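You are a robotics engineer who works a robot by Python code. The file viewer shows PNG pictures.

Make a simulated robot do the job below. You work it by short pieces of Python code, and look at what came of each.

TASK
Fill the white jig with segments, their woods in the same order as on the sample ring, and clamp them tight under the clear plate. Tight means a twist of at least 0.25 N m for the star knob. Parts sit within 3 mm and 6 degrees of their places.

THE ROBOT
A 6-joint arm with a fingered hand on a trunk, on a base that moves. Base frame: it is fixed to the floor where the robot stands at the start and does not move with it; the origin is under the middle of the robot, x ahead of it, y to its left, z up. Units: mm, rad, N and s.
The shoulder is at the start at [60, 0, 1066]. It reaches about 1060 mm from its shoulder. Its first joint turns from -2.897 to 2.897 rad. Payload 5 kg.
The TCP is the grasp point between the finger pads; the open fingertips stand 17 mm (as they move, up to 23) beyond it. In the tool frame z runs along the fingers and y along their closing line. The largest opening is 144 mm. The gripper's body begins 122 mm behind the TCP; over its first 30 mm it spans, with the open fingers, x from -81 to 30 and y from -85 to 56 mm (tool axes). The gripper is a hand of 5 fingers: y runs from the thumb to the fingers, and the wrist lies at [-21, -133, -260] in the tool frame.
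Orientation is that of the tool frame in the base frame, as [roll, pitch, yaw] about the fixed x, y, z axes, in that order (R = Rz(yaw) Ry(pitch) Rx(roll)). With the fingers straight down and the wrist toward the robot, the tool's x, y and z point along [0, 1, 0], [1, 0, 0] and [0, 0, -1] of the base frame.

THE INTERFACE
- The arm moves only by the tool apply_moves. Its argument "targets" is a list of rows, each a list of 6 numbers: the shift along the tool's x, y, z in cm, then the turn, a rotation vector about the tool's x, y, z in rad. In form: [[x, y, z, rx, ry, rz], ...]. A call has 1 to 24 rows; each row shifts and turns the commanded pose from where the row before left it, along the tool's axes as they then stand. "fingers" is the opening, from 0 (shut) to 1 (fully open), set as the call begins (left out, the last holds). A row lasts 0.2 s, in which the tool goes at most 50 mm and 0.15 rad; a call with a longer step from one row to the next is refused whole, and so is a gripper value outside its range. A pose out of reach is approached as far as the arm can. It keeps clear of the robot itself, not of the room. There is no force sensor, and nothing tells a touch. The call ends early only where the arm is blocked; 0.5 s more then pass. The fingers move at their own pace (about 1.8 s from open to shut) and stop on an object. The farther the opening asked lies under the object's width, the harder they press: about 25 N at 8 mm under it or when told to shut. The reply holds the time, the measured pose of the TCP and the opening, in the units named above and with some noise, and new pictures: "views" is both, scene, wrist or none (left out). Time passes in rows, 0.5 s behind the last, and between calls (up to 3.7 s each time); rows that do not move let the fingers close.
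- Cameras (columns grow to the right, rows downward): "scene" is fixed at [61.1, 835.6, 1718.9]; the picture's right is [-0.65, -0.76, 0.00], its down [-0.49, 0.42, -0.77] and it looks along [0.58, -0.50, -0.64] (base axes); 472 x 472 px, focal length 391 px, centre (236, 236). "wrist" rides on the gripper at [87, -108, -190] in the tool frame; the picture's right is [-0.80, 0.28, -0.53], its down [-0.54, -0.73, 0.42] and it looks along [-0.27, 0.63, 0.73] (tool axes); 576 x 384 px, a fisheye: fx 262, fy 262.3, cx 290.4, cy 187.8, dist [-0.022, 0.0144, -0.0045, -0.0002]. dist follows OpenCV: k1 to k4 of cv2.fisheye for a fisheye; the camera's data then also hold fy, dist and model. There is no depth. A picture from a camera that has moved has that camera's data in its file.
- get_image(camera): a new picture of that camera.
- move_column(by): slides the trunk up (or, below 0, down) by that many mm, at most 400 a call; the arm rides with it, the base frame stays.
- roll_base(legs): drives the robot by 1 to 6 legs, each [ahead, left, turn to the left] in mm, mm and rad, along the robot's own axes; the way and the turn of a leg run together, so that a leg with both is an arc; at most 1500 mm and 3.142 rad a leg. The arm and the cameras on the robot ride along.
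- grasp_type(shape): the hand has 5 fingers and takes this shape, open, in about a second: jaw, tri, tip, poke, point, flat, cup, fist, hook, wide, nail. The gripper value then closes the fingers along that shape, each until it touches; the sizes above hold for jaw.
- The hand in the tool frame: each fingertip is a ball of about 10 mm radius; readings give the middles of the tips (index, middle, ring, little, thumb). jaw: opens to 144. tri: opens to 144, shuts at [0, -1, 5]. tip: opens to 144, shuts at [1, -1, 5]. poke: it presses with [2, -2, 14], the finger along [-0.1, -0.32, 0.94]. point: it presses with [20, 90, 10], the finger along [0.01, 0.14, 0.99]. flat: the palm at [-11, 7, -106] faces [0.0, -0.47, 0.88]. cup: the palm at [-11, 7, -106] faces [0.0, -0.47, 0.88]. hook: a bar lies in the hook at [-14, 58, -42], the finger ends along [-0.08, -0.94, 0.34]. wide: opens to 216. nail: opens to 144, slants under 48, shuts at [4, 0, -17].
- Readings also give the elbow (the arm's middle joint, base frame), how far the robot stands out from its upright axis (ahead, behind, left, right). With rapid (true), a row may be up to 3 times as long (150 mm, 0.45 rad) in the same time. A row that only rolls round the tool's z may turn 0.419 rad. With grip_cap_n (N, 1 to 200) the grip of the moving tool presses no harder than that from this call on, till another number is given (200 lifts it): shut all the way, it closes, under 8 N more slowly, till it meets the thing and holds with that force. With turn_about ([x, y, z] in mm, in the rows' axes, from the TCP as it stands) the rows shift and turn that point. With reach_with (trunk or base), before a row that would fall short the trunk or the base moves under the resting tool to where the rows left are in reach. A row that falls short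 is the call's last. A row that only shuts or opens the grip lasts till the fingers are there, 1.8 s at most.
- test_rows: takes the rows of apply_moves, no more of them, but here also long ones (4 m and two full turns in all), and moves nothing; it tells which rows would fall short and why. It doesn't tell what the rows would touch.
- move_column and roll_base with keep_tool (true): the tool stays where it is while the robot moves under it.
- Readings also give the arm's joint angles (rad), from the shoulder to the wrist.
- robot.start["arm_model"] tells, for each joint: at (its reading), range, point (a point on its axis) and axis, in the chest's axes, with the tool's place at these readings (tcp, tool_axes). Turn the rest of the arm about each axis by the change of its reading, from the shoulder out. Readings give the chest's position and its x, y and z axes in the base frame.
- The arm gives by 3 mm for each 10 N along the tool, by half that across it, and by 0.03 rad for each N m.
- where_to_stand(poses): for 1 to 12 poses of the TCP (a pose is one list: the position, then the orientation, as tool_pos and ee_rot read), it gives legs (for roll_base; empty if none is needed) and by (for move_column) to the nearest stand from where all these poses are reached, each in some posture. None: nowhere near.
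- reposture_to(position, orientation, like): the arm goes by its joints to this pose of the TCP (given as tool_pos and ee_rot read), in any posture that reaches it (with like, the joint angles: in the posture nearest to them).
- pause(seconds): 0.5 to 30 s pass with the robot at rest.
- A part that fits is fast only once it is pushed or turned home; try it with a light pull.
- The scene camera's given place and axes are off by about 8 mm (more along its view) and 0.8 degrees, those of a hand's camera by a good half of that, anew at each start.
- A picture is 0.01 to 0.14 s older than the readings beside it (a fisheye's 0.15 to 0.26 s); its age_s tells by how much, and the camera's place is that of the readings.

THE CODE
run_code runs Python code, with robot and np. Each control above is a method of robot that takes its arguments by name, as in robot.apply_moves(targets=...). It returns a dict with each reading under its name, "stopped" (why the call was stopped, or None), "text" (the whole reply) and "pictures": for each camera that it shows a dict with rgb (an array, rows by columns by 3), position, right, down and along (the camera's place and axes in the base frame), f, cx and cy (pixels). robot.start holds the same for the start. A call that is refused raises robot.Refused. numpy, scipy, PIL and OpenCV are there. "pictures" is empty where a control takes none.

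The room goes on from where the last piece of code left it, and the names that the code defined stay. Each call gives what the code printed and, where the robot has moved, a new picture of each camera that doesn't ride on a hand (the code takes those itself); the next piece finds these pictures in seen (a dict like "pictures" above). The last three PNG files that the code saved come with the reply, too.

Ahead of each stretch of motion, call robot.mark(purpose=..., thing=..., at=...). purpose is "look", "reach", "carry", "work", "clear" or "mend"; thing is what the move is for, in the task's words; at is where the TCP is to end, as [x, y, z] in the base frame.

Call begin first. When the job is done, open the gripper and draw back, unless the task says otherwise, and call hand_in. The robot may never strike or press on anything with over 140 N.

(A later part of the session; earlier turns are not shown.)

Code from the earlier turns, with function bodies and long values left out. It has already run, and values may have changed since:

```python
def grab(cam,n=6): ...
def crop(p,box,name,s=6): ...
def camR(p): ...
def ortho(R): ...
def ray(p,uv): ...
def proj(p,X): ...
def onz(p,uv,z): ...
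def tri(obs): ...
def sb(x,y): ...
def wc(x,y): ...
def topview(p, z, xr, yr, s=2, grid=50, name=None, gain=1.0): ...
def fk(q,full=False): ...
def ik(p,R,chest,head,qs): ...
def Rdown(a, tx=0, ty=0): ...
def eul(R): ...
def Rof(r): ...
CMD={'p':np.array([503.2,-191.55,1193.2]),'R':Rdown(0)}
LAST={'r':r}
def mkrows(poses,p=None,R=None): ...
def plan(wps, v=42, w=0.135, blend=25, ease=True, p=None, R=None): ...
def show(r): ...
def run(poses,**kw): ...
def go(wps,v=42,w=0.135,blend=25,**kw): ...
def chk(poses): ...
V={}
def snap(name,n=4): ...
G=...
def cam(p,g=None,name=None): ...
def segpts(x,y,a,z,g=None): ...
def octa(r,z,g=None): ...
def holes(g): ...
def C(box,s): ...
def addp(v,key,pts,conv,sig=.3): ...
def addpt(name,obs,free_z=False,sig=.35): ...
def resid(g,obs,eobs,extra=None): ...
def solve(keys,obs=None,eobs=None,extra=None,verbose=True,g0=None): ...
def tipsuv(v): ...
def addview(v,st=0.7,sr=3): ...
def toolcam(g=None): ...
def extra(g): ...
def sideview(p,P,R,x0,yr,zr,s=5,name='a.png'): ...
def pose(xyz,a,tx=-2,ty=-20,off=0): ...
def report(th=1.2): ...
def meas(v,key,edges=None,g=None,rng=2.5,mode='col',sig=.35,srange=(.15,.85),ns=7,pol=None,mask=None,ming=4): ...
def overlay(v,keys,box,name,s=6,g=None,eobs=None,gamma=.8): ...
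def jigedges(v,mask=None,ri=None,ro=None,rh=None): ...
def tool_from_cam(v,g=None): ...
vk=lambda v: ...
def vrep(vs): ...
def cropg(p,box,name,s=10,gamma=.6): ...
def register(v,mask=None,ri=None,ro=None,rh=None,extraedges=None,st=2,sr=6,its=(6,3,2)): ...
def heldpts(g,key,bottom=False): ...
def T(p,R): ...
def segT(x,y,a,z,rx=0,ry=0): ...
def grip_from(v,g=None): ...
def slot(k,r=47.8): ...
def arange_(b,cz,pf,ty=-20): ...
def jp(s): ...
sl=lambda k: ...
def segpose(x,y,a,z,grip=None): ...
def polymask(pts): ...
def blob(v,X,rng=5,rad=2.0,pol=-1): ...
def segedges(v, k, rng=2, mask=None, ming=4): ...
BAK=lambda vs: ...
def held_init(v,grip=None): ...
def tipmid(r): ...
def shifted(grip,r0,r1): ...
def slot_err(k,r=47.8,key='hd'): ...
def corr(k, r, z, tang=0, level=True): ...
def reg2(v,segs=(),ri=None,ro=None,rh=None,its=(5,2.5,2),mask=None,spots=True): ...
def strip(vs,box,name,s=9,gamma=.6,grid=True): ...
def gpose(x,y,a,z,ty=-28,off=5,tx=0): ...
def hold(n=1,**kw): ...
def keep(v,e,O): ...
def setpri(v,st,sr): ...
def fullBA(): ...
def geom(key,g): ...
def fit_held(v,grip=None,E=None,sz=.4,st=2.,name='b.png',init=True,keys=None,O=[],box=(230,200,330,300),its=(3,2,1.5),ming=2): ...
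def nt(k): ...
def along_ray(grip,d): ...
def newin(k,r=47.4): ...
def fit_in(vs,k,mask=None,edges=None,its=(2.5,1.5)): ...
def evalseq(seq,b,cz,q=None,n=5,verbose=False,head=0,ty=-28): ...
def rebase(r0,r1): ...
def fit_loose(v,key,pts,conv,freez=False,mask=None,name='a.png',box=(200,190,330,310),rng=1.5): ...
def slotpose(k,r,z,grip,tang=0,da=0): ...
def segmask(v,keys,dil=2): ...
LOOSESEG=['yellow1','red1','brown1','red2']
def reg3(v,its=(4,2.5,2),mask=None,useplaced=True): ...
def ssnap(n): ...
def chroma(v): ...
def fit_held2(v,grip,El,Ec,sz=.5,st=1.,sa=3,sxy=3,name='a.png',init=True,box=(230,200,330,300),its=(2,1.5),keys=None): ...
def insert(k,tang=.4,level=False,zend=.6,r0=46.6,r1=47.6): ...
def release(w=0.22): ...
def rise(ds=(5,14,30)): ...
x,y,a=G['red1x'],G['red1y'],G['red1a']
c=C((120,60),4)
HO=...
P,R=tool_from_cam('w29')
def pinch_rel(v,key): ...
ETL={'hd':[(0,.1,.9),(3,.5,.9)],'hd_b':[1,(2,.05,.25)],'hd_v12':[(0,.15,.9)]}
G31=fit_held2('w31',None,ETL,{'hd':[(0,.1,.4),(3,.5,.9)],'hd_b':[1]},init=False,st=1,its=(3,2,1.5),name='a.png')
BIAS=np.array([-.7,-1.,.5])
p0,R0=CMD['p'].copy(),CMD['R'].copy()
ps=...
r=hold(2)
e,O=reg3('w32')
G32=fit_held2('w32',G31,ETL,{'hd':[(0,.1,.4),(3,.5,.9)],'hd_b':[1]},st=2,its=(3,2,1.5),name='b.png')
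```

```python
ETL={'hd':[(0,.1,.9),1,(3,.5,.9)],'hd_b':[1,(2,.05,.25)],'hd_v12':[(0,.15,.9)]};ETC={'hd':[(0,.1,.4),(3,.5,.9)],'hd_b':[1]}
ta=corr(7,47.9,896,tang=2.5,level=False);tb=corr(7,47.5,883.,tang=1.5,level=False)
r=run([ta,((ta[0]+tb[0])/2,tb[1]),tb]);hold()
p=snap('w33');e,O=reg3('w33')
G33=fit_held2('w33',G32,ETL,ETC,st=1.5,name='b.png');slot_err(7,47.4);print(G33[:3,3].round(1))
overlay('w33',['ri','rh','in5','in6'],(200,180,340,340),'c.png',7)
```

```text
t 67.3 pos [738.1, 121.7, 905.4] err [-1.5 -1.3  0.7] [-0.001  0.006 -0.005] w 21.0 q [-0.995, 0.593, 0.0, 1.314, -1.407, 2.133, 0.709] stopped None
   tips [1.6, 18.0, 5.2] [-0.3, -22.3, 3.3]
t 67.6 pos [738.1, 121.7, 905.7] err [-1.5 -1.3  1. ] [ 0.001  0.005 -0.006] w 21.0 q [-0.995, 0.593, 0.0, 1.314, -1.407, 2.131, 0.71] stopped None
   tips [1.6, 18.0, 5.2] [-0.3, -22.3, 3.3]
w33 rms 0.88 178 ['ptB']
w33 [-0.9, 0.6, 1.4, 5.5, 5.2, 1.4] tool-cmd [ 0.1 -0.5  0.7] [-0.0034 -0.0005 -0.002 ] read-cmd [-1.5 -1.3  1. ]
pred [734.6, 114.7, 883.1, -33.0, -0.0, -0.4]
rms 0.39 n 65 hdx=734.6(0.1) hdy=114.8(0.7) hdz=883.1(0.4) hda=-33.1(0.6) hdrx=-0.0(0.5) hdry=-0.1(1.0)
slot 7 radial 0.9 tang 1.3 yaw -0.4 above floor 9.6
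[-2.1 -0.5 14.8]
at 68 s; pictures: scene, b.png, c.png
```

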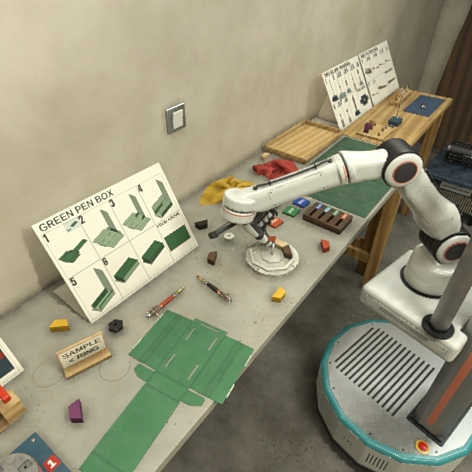

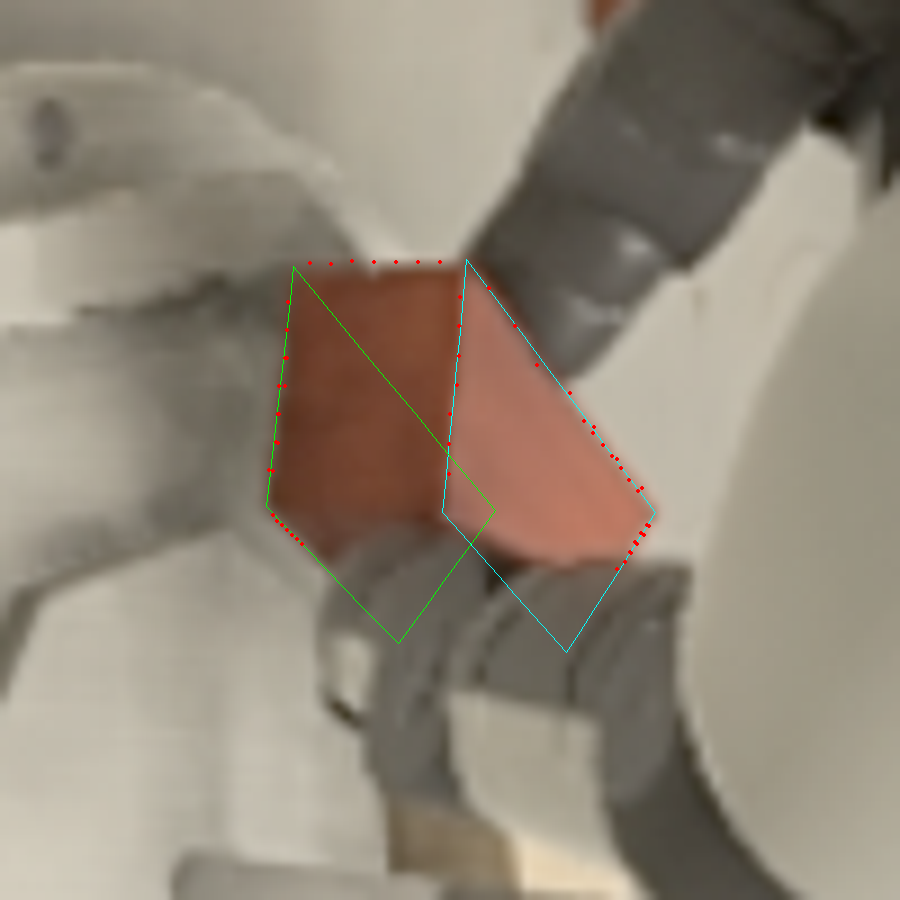

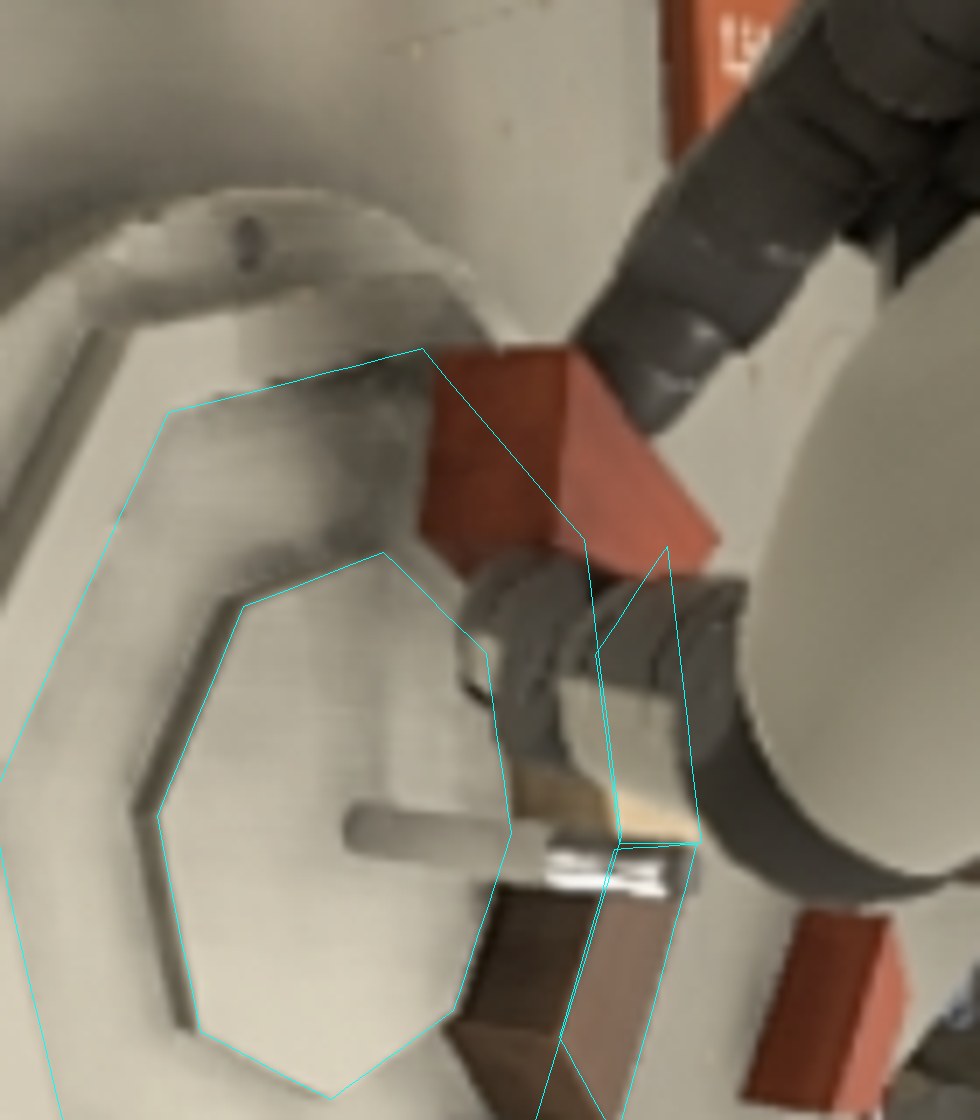

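```python
r=run(insert(7,tang=.3,zend=1.2));hold()
p=snap('w34');e,O=reg3('w34')
G34=fit_held2('w34',G33,ETL,ETC,st=1.5,name='b.png');slot_err(7,47.4);print(G34[:3,3].round(1))
overlay('w34',['ri','rh','in5','in6'],(200,180,340,340),'c.png',7)
```

```text
t 69.3 pos [736.7, 119.7, 899.2] err [-1.7 -2.8  2.9] [-0.    -0.002  0.002] w 21.0 q [-1.002, 0.586, 0.0, 1.346, -1.395, 2.094, 0.747] stopped None
   tips [1.6, 18.0, 5.2] [-0.3, -22.3, 3.3]
t 69.6 pos [736.6, 119.7, 899.2] err [-1.8 -2.8  2.9] [-0.002 -0.001  0.002] w 21.0 q [-1.002, 0.586, 0.0, 1.346, -1.395, 2.096, 0.747] stopped None
   tips [1.6, 18.0, 5.2] [-0.3, -22.3, 3.3]
w34 rms 1.57 182 ['ptA', 'ptB']
w34 [-0.5, 1.6, -0.2, 4.0, 4.0, 1.8] tool-cmd [ 0.2 -1.2  1.8] [-0.0059 -0.0097  0.0043] read-cmd [-1.8 -2.8  2.9]
pred [733.5, 113.4, 875.8, -32.3, -0.1, -0.6]
rms 0.46 n 66 hdx=733.6(0.1) hdy=113.6(0.7) hdz=875.9(0.4) hda=-32.4(0.6) hdrx=-0.2(0.5) hdry=-0.8(1.0)
slot 7 radial 0.7 tang -0.3 yaw 0.3 above floor 2.3
[-2.  -0.6 14.6]
at 70 s; pictures: scene, b.png, c.png
```

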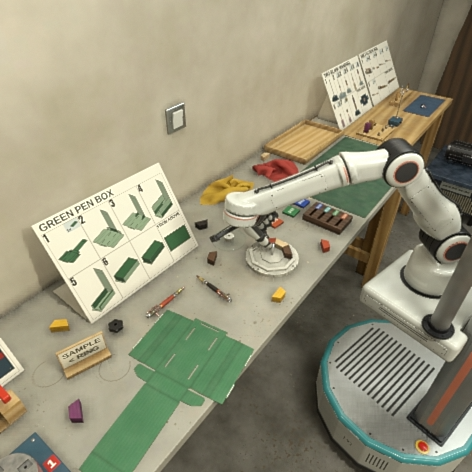

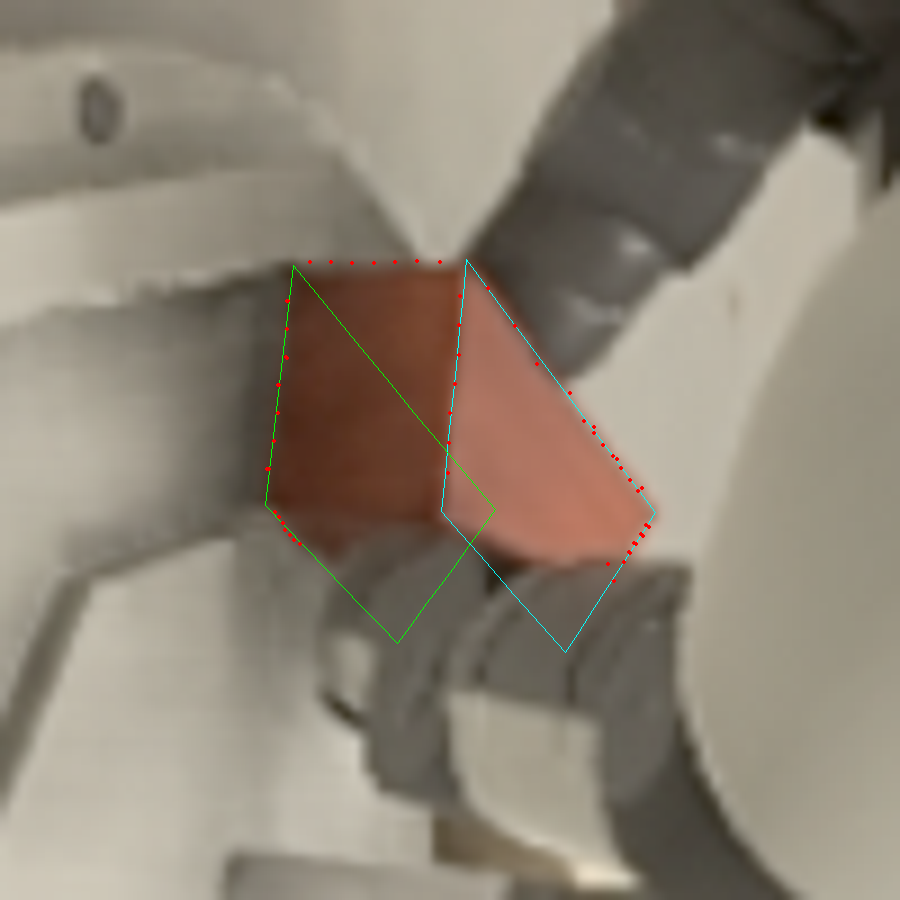

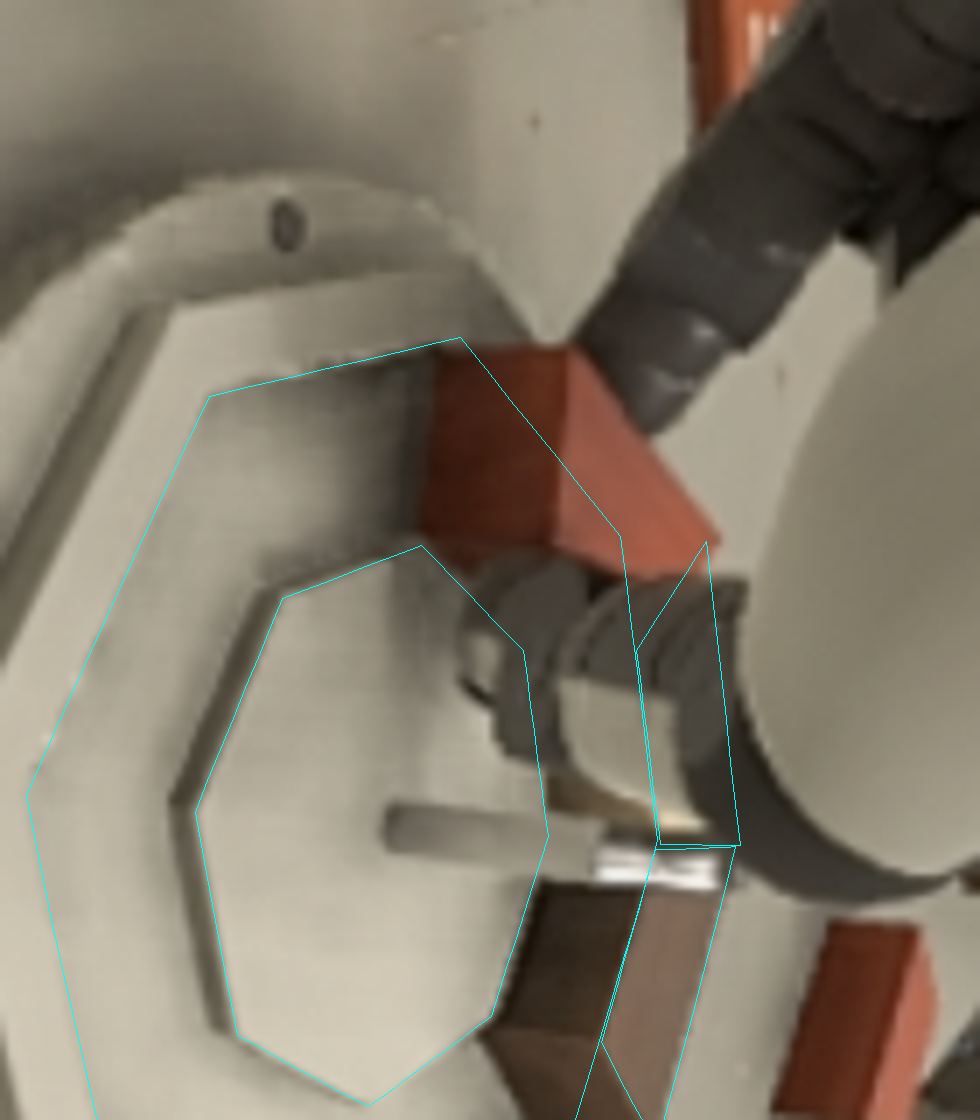

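```python
robot.mark(purpose='clear',thing='red segment',at=[737,120,930])
r=release(0.21)
p=snap('w35');e,O=reg3('w35')
G.update(hdz=G['zf'],hdrx=0.,hdry=0.)
fit_held2('w35',None,{'hd':[(0,.1,.9),1,(3,.4,.9)],'hd_v12':[(0,.15,.7)]},{},init=False,keys=['hdx','hdy','hda'],its=(3,2,1.5),name='b.png');slot_err(7,47.4)
```

```text
t 71.1 pos [736.7, 119.8, 898.0] err [-1.7 -2.7  1.7] [-0.    -0.     0.001] w 31.8 q [-1.002, 0.586, 0.0, 1.347, -1.393, 2.094, 0.747] stopped None
   tips [-0.2, 25.0, 5.1] [0.2, -26.1, 3.6]
w35 rms 0.89 179 ['ptB']
w35 [0.3, 0.6, -0.3, 5.8, 4.9, 3.0] tool-cmd [-0.2 -1.5  0.9] [-0.0054 -0.0084  0.0041] read-cmd [-1.7 -2.7  1.7]
rms 0.6 n 34 hdx=733.0(0.2) hdy=113.7(0.3) hda=-33.7(0.7)
slot 7 radial 0.2 tang -0.5 yaw -1.0 above floor 0.0
at 71 s; pictures: scene, b.png
```

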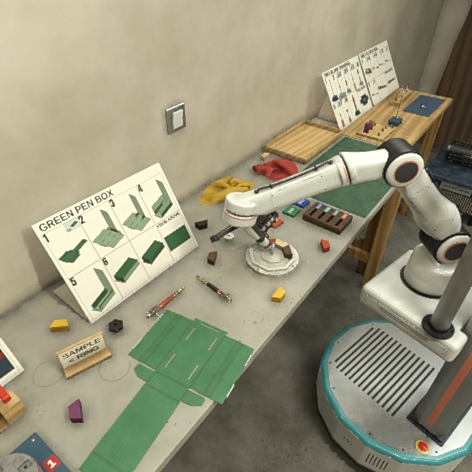

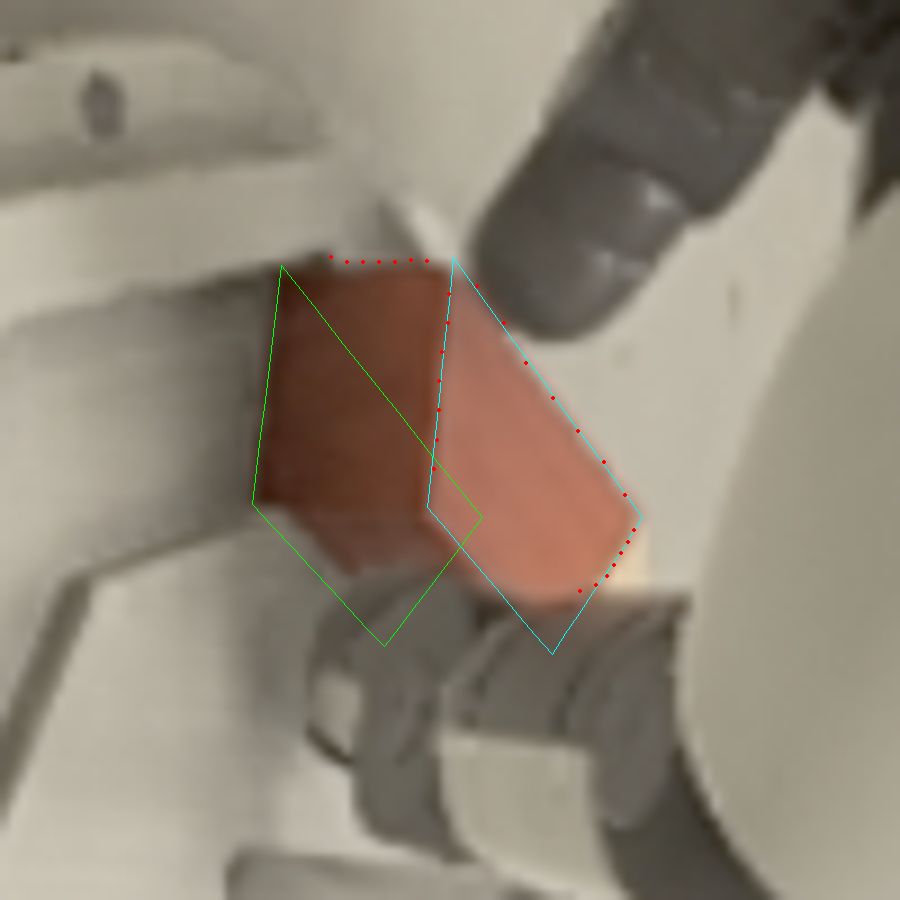

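```python
G['in7x'],G['in7y'],G['in7a']=G['hdx'],G['hdy'],G['hda']+360;PLACED=[5,6,7]
run(rise())
robot.mark(purpose='reach',thing='yellow segment',at=[557,251,881])
x,y,a=G['yellow1x'],G['yellow1y'],G['yellow1a']
BIAS=np.array([-.4,-1.2,.3])
ps=plan([gpose(733,128,-30,955,ty=-30,off=0),gpose(600,225,8,950,ty=-30,off=0),gpose(x,y,a,905,ty=-30,off=8)],blend=25);chk(ps)
r=run(ps,fingers=0.30);hold(2)
p=snap('w36');e,O=reg3('w36',mask=HO);pinch_rel('w36','yellow1')
overlay('w36',['ri','rh','in5','in6','in7','yellow1','yellow1_b','brown1'],(100,100,420,384),'a.png',4,eobs=e)
ssnap('s36');overlay('s36',['in5','in6','in7','ri'],(245,220,310,280),'b.png',16)
```

```text
t 72.2 pos [736.4, 119.2, 928.1] err [-2.  -3.3  1.8] [ 0.001 -0.001  0.001] w 32.3 q [-1.0, 0.565, 0.0, 1.306, -1.442, 2.168, 0.665] stopped None
   tips [-0.2, 25.0, 5.1] [-0.1, -27.1, 3.5]
rows 9 max dq 0.08 max err 0.0 min|q5| 1.71 end q [-1.47  0.41  0.    1.58 -1.32  1.71  0.73]
t 75.1 pos [557.5, 249.6, 913.0] err [-0.8 -3.2  3.9] [ 0.    -0.003  0.004] w 42.6 q [-1.466, 0.393, 0.0, 1.592, -1.319, 1.712, 0.721] stopped None
   tips [-0.3, 31.5, 4.8] [0.2, -31.2, 3.9]
t 75.6 pos [557.6, 249.5, 912.9] err [-0.7 -3.3  3.8] [ 0.    -0.003  0.004] w 42.6 q [-1.466, 0.394, 0.0, 1.592, -1.319, 1.712, 0.723] stopped None
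   tips [-0.3, 31.5, 4.8] [0.2, -31.2, 3.9]
w36 rms 1.07 131 ['ptA', 'ptB']
w36 [0.2, 0.1, 1.0, -1.0, 1.6, 1.1] tool-cmd [ 1.3 -0.9  3.1] [-0.0003 -0.0037  0.0027] read-cmd [-0.7 -3.3  3.8]
index n 33.8 t 7.5 z 49.3 | thumb n -28.9 t 8.3 z 49.6 |
at 76 s; pictures: scene, a.png, b.png
```

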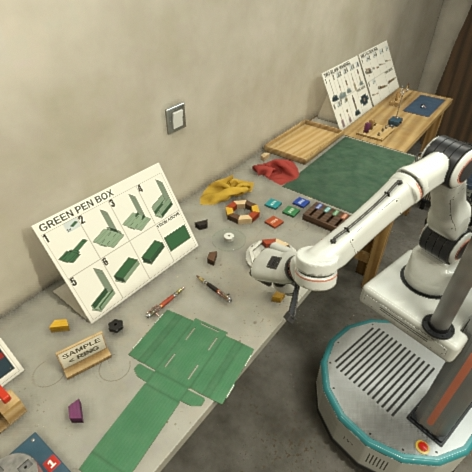

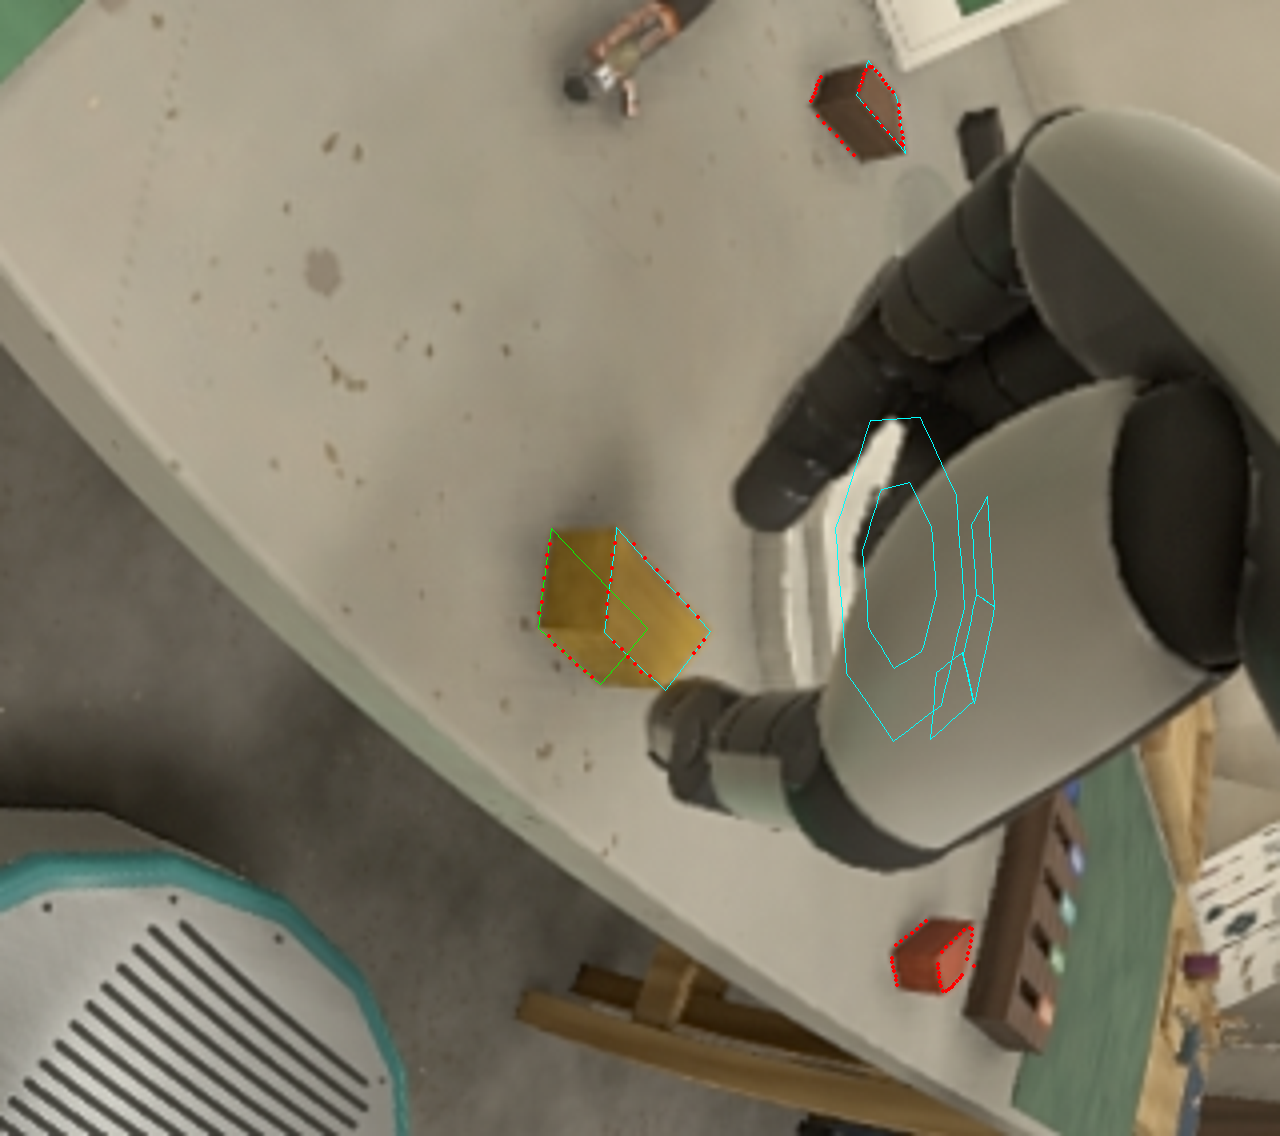

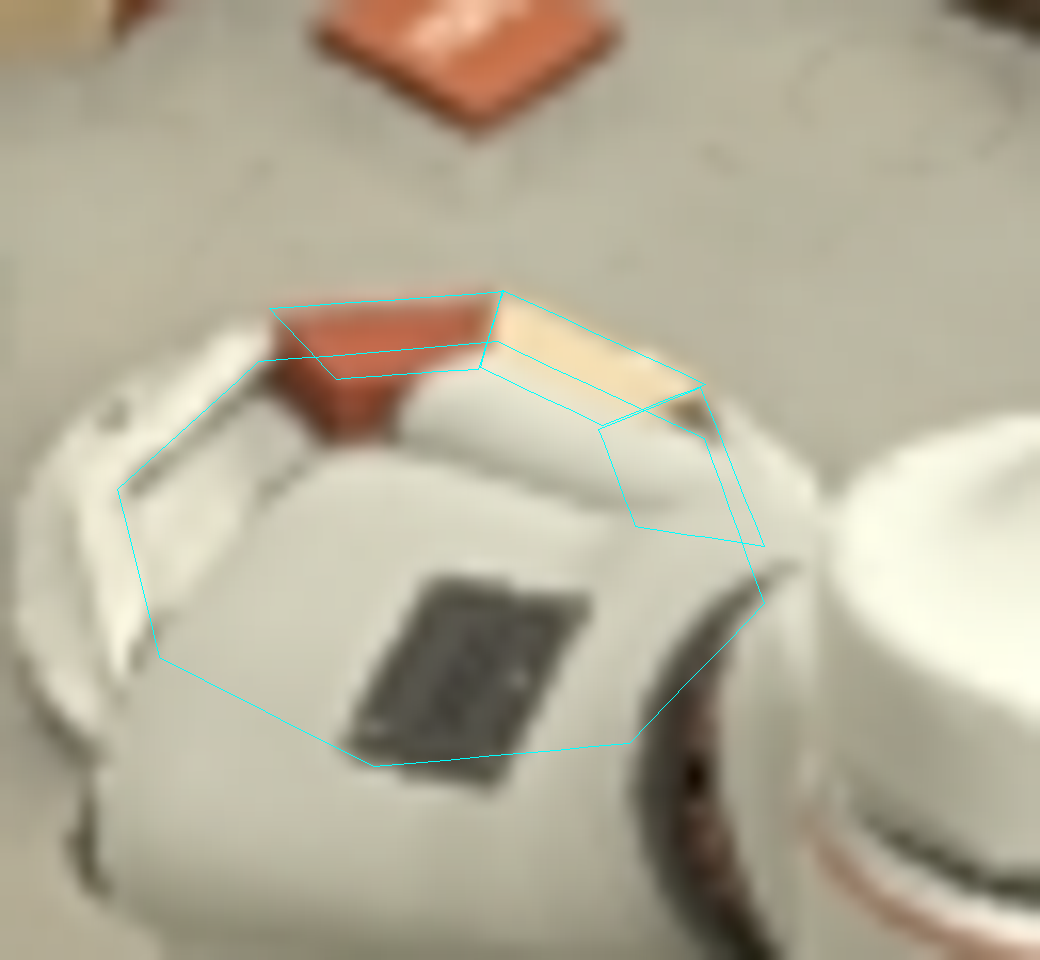

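```python
BIAS=np.array([.6,-1.1,1.6])
ps=plan([gpose(G['yellow1x'],G['yellow1y'],G['yellow1a'],G['zt']+16.5,ty=-30,off=7.5)],v=15)
r=run(ps);hold()
p=snap('w37');e,O=reg3('w37',mask=HO);pinch_rel('w37','yellow1')
overlay('w37',['yellow1','yellow1_b','brown1','red2'],(100,100,420,384),'a.png',4,eobs=e)
```

```text
t 76.6 pos [555.1, 249.1, 881.3] err [-2.3 -3.1  2.9] [ 0.    -0.003  0.002] w 42.6 q [-1.47, 0.422, 0.0, 1.634, -1.302, 1.651, 0.801] stopped None
   tips [-0.3, 31.5, 4.8] [0.2, -31.2, 3.9]
t 76.8 pos [555.0, 249.1, 881.5] err [-2.4 -3.1  3.1] [ 0.    -0.003  0.004] w 42.6 q [-1.47, 0.422, 0.0, 1.634, -1.302, 1.649, 0.801] stopped None
   tips [-0.3, 31.5, 4.8] [0.2, -31.2, 3.9]
w37 rms 1.12 119 ['ptA', 'ptB']
w37 [-1.0, 0.3, 2.1, -0.5, 2.4, 2.6] tool-cmd [ 0.6 -1.9  1.4] [ 0.0001 -0.0045  0.0024] read-cmd [-2.4 -3.1  3.1]
index n 31.9 t 6.4 z 16.8 | thumb n -30.8 t 7.2 z 17.1 |
at 77 s; pictures: scene, a.png
```

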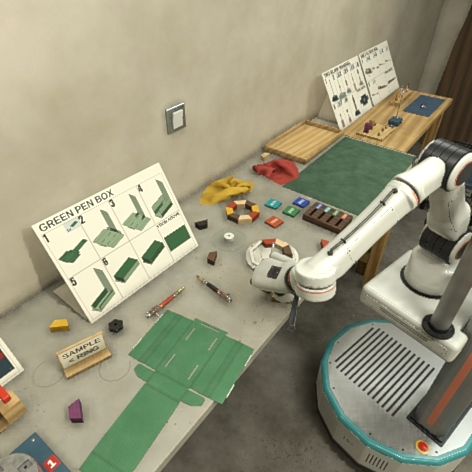

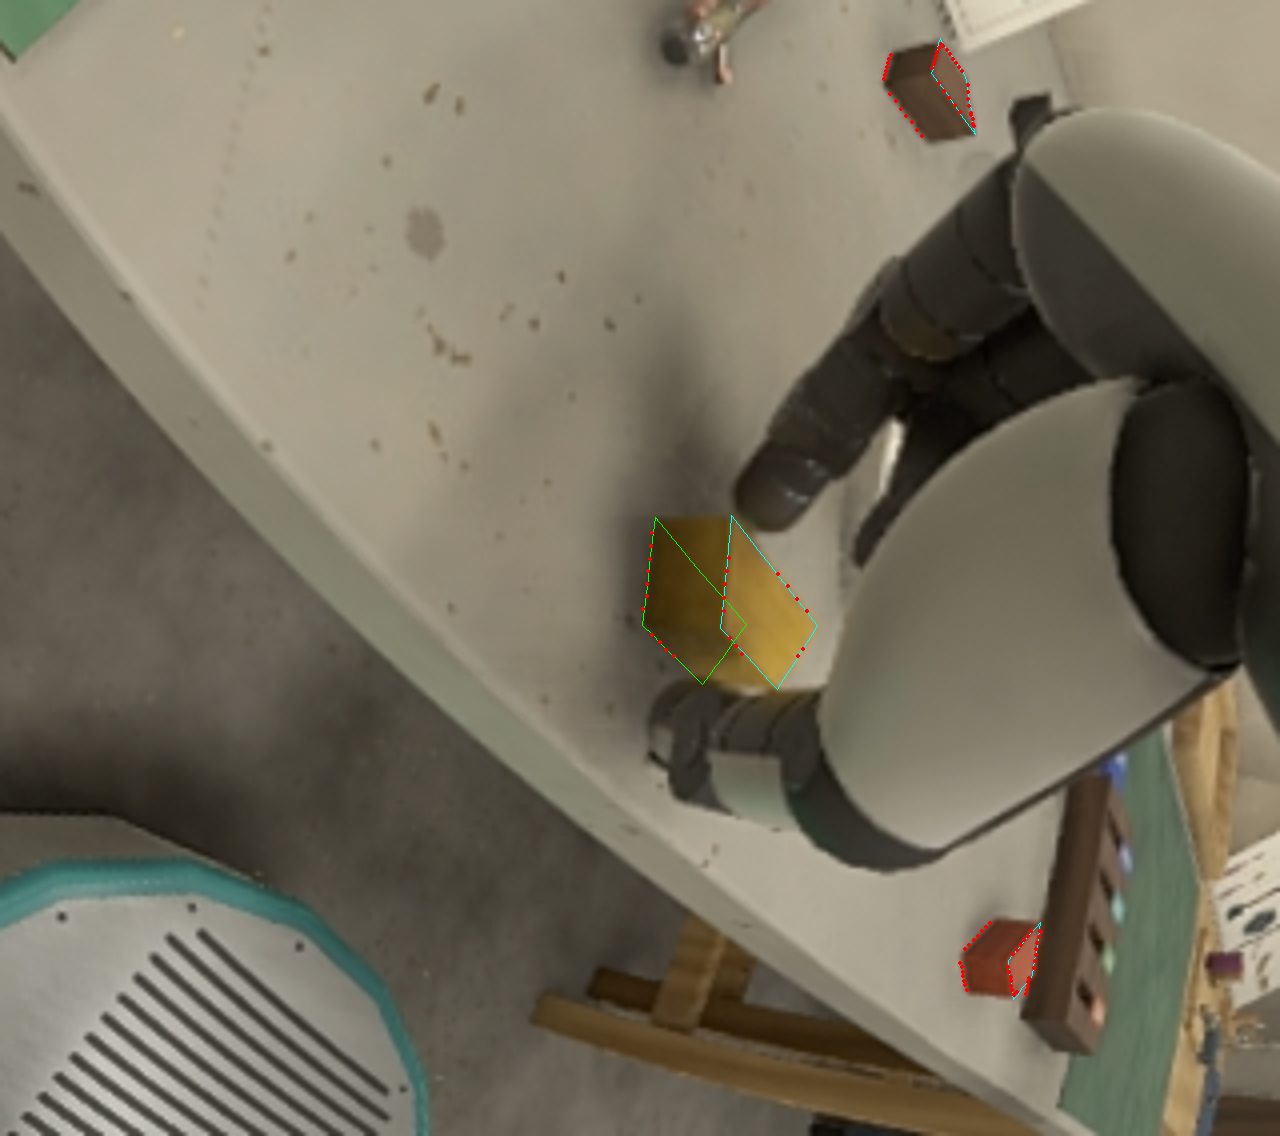

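```python
def samecam(v,v0):
    for k in('position','right','down','along'): V[v][k]=V[v0][k]
    addview(v)
    for i in range(6): G['%s_%d'%(v,i)]=G['%s_%d'%(v0,i)]
def grasp(v,v0,key,El,Ec,name='a.png'):
    r=hold(1,fingers=0.125);r=hold();snap(v);samecam(v,v0)
    if key in LOOSESEG: LOOSESEG.remove(key)
    G.update(hdx=G[key+'x'],hdy=G[key+'y'],hda=G[key+'a'],hdz=G['zt'],hdrx=0.,hdry=0.)
    M=fit_held2(v,None,El,Ec,init=False,st=1,its=(3,2,1.5),name=name);print(M.round(2),tipmid(r));return M
G38=grasp('w38','w37','yellow1',ETL,ETC)
robot.mark(purpose='carry',thing='yellow segment',at=[float(v) for v in slotpose(0,47.4,G['zf'],G38)[0].round()])
BIAS=np.array([0,-1.,.8])
p0,R0=CMD['p'].copy(),CMD['R'].copy()
ps=rise((7,22))
ps+=plan([(p0+[15,0,50],R0),slotpose(0,52,915,G38,tang=50),slotpose(0,48.5,899,G38,tang=3)],p=ps[-1][0],R=R0,blend=25,v=38)
chk(ps)
r=run(ps);r=hold(2)
p=snap('w39');e,O=reg3('w39')
G39=fit_held2('w39',G38,ETL,ETC,st=2,its=(3,2,1.5),name='b.png');slot_err(0,47.4)
overlay('w39',['ri','ro','rh','hole','stud','in5','in6','in7'],(150,120,410,384),'c.png',4,eobs=e)
```

```text
t 78.1 pos [555.1, 249.1, 881.5] err [-2.3 -3.1  3.1] [ 0.    -0.003  0.004] w 23.5 q [-1.47, 0.422, 0.0, 1.634, -1.302, 1.649, 0.803] stopped None
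   tips [1.6, 19.1, 4.9] [0.2, -20.0, 3.6]
t 78.8 pos [555.1, 249.2, 881.5] err [-2.3 -3.   3.1] [ 0.    -0.003  0.004] w 23.0 q [-1.47, 0.422, 0.0, 1.634, -1.302, 1.649, 0.801] stopped None
   tips [1.6, 19.1, 4.9] [0.2, -20.0, 3.6]
rms 0.72 n 68 hdx=560.7(0.5) hdy=242.3(0.5) hdz=859.2(0.4) hda=14.9(0.6) hdrx=0.6(0.6) hdry=0.9(0.8)
[[-0.    0.86 -0.51 -2.27]
 [ 1.    0.02  0.02  0.38]
 [ 0.02 -0.51 -0.86 12.81]
 [ 0.    0.    0.    1.  ]] [ 0.9  -0.45  4.25]
rows 10 max dq 0.09 max err 0.0 min|q5| 1.43 end q [-1.11  0.33  0.    1.69 -1.31  1.43  0.67]
t 81.3 pos [736.6, 159.1, 920.3] err [-0.9 -3.2  1.7] [0.003 0.001 0.002] w 22.8 q [-1.112, 0.311, 0.0, 1.698, -1.309, 1.428, 0.665] stopped None
   tips [1.6, 19.1, 4.9] [0.2, -20.0, 3.6]
t 81.8 pos [736.5, 159.2, 920.2] err [-1.  -3.1  1.6] [0.003 0.001 0.002] w 22.8 q [-1.114, 0.312, 0.0, 1.696, -1.311, 1.429, 0.665] stopped None
   tips [1.6, 19.1, 4.9] [0.2, -20.0, 3.6]
w39 rms 0.8 147 ['ptJ', 'ptC', 'ptB']
w39 [-1.5, 0.2, 0.3, 4.4, -0.4, 0.4] tool-cmd [-0.4 -1.6  1. ] [ 0.0025 -0.0018  0.0026] read-cmd [-1.  -3.1  1.6]
pred [739.6, 152.5, 899.2, 12.5, 0.1, -0.1]
rms 0.55 n 68 hdx=739.7(0.5) hdy=152.7(0.5) hdz=898.9(0.4) hda=13.1(0.6) hdrx=0.5(0.7) hdry=0.8(1.0)
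slot 0 radial 0.7 tang 2.6 yaw 0.7 above floor 25.3
at 82 s; pictures: scene, a.png, b.png, c.png
```

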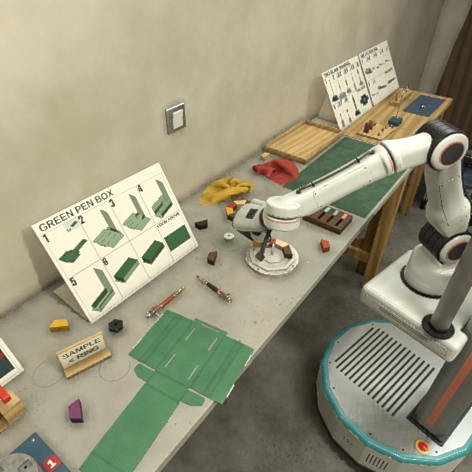

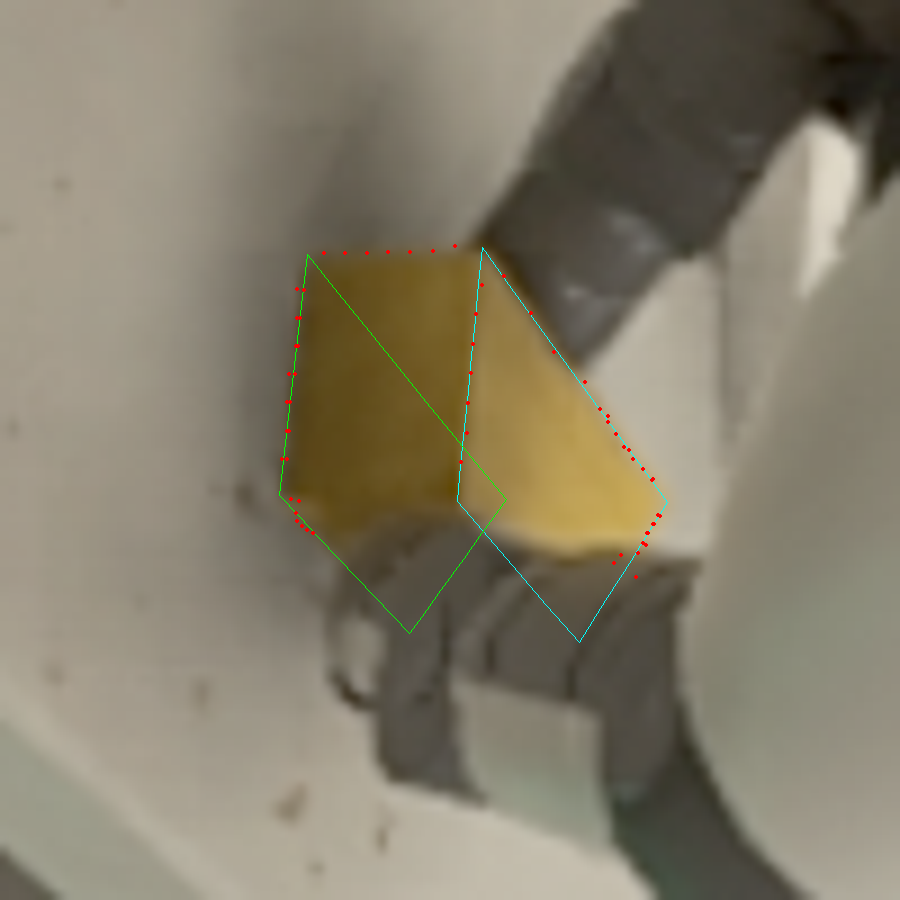

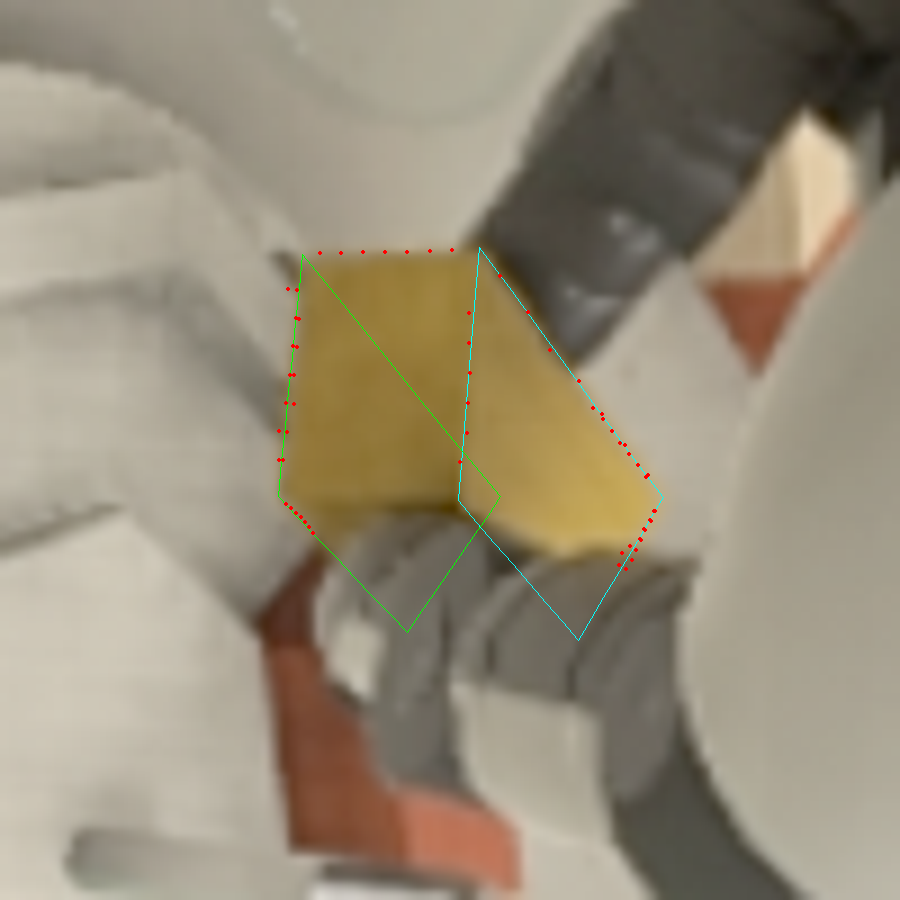

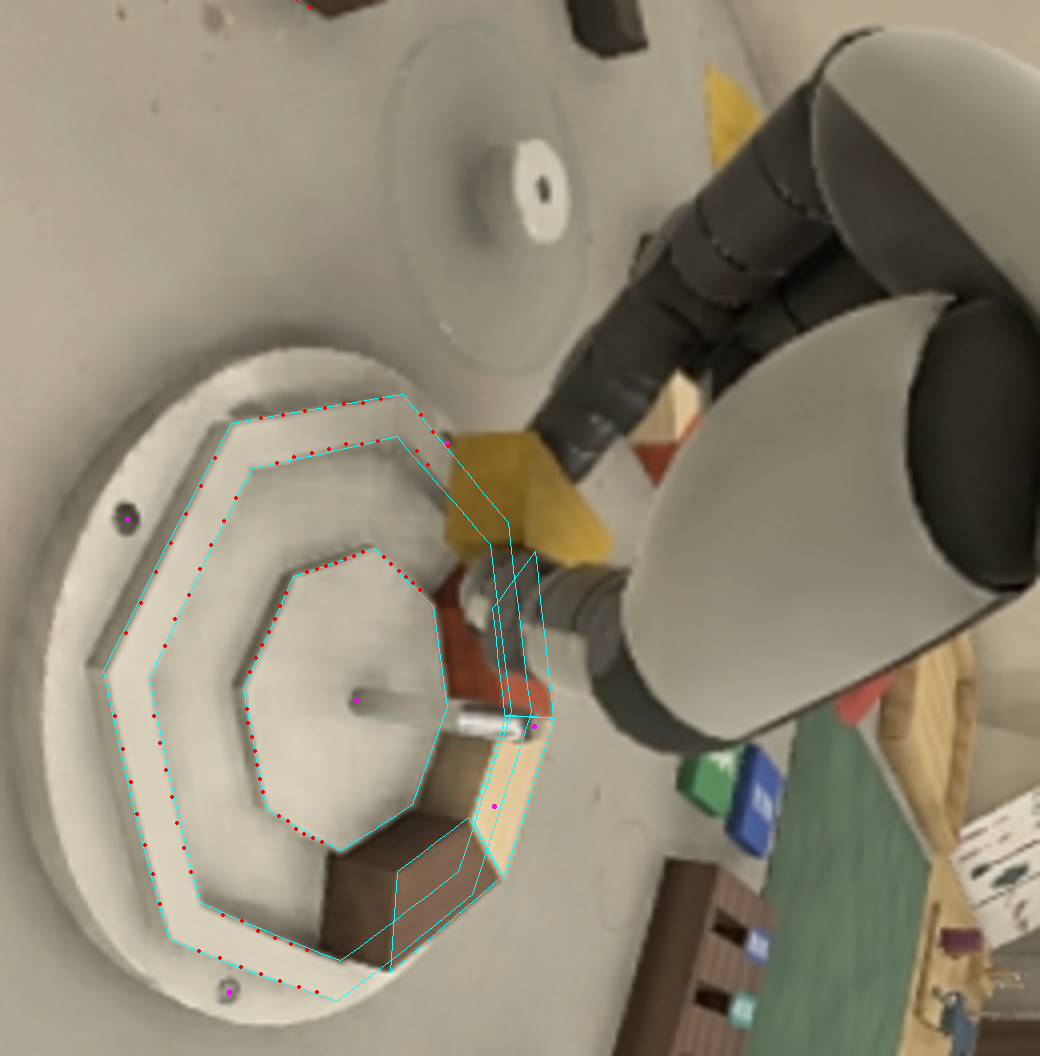

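```python
ta=corr(0,47.7,896,tang=2.2,level=False);tb=corr(0,47.3,883.,tang=1.3,level=False)
r=run([ta,((ta[0]+tb[0])/2,tb[1]),tb]);hold()
p=snap('w40');e,O=reg3('w40')
G40=fit_held2('w40',G39,ETL,ETC,st=1.5,name='b.png');slot_err(0,47.4);print(G40[:3,3].round(1))
```

```text
t 82.9 pos [734.1, 158.3, 903.9] err [-3.  -2.5  1.2] [-0.003  0.001 -0.   ] w 22.8 q [-1.114, 0.332, 0.0, 1.714, -1.312, 1.417, 0.707] stopped None
   tips [1.6, 19.1, 4.9] [0.2, -20.0, 3.6]
t 83.1 pos [733.9, 158.3, 904.0] err [-3.2 -2.5  1.3] [ 0.002  0.001 -0.001] w 22.8 q [-1.114, 0.33, 0.0, 1.714, -1.312, 1.417, 0.707] stopped None
   tips [1.6, 19.1, 4.9] [0.2, -20.0, 3.6]
w40 rms 0.67 134 ['ptJ', 'ptC', 'ptB']
w40 [0.1, 0.0, 1.0, 0.5, 5.7, -2.2] tool-cmd [-1.3 -1.6  0.5] [-0.004  -0.0023  0.0015] read-cmd [-3.2 -2.5  1.3]
pred [738.2, 151.1, 882.6, 12.3, 0.1, 0.7]
rms 0.77 n 69 hdx=737.8(0.5) hdy=151.5(0.5) hdz=882.7(0.4) hda=12.3(0.6) hdrx=0.4(0.6) hdry=0.9(0.9)
slot 0 radial -1.4 tang 1.9 yaw 0.0 above floor 9.1
[-1.7  0.1 12.6]
at 83 s; pictures: scene, b.png
```

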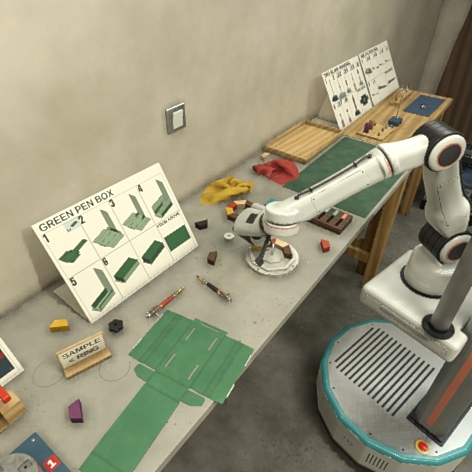

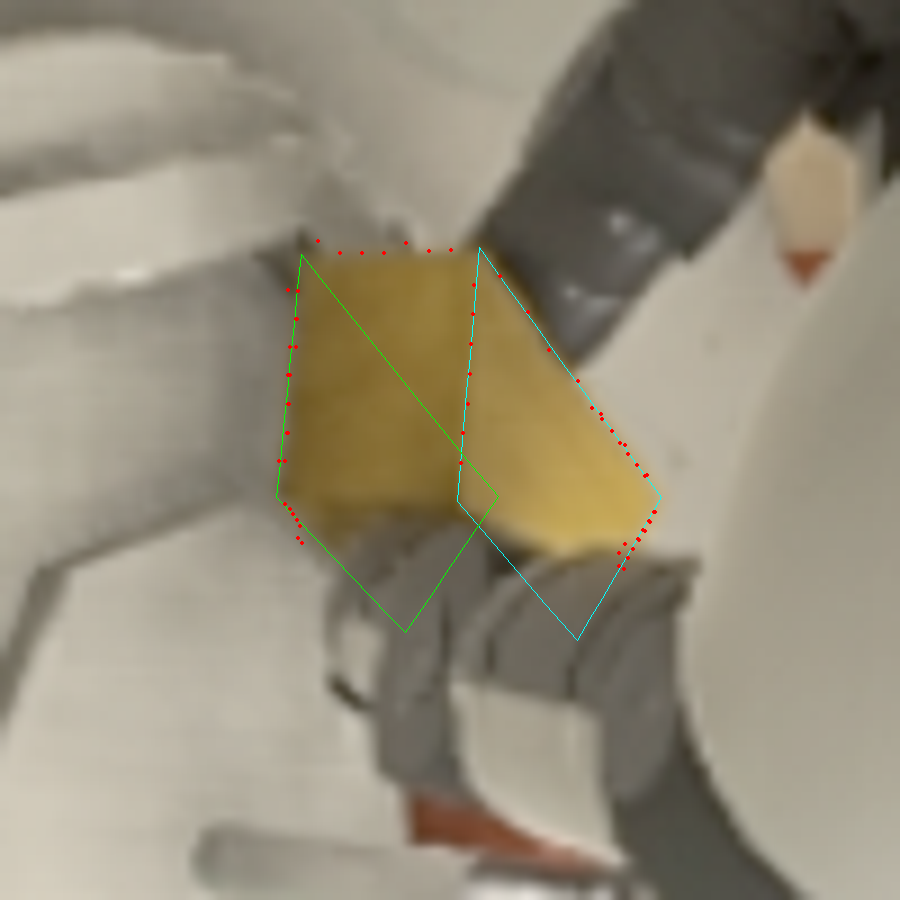

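```python
MEANERR=np.array([-1.9,-2.2,1.8])
def revert(ps,f=.55):
    d=f*(np.array(LAST['r']['tool_pos'])-CMD['p']-MEANERR); return [(a+d,b) for a,b in ps]
r=run(revert(insert(0,tang=.3,zend=1.5)));hold()
p=snap('w41');e,O=reg3('w41')
G41=fit_held2('w41',G40,ETL,ETC,st=1.5,name='b.png');slot_err(0,47.4);print(G41[:3,3].round(1))
overlay('w41',['ri','rh','in5','in6','in7'],(200,180,340,340),'c.png',7)
```

```text
t 84.1 pos [736.3, 158.4, 899.3] err [-2.  -0.9  4.5] [ 0.004 -0.    -0.001] w 22.8 q [-1.112, 0.337, 0.0, 1.721, -1.316, 1.403, 0.724] stopped None
   tips [1.6, 19.1, 4.9] [0.2, -20.0, 3.6]
t 84.4 pos [736.2, 158.4, 899.2] err [-2.1 -0.9  4.4] [ 0.002 -0.004  0.001] w 22.8 q [-1.112, 0.337, 0.0, 1.723, -1.318, 1.403, 0.728] stopped None
   tips [1.6, 19.1, 4.9] [0.2, -20.0, 3.6]
w41 rms 0.72 133 ['ptJ', 'ptC', 'ptB']
w41 [-0.9, 0.9, -1.5, 0.2, 4.7, -0.6] tool-cmd [-1.1 -0.6  3.1] [-0.0016 -0.0075  0.0013] read-cmd [-2.1 -0.9  4.4]
pred [739.2, 151.0, 877.4, 12.3, 0.5, 0.6]
rms 0.74 n 68 hdx=739.4(0.5) hdy=150.5(0.5) hdz=877.4(0.4) hda=11.2(0.7) hdrx=-0.2(0.6) hdry=0.2(0.9)
slot 0 radial 0.0 tang 0.6 yaw -1.1 above floor 3.8
[-2.1  0.2 12.9]
at 84 s; pictures: scene, b.png, c.png
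```

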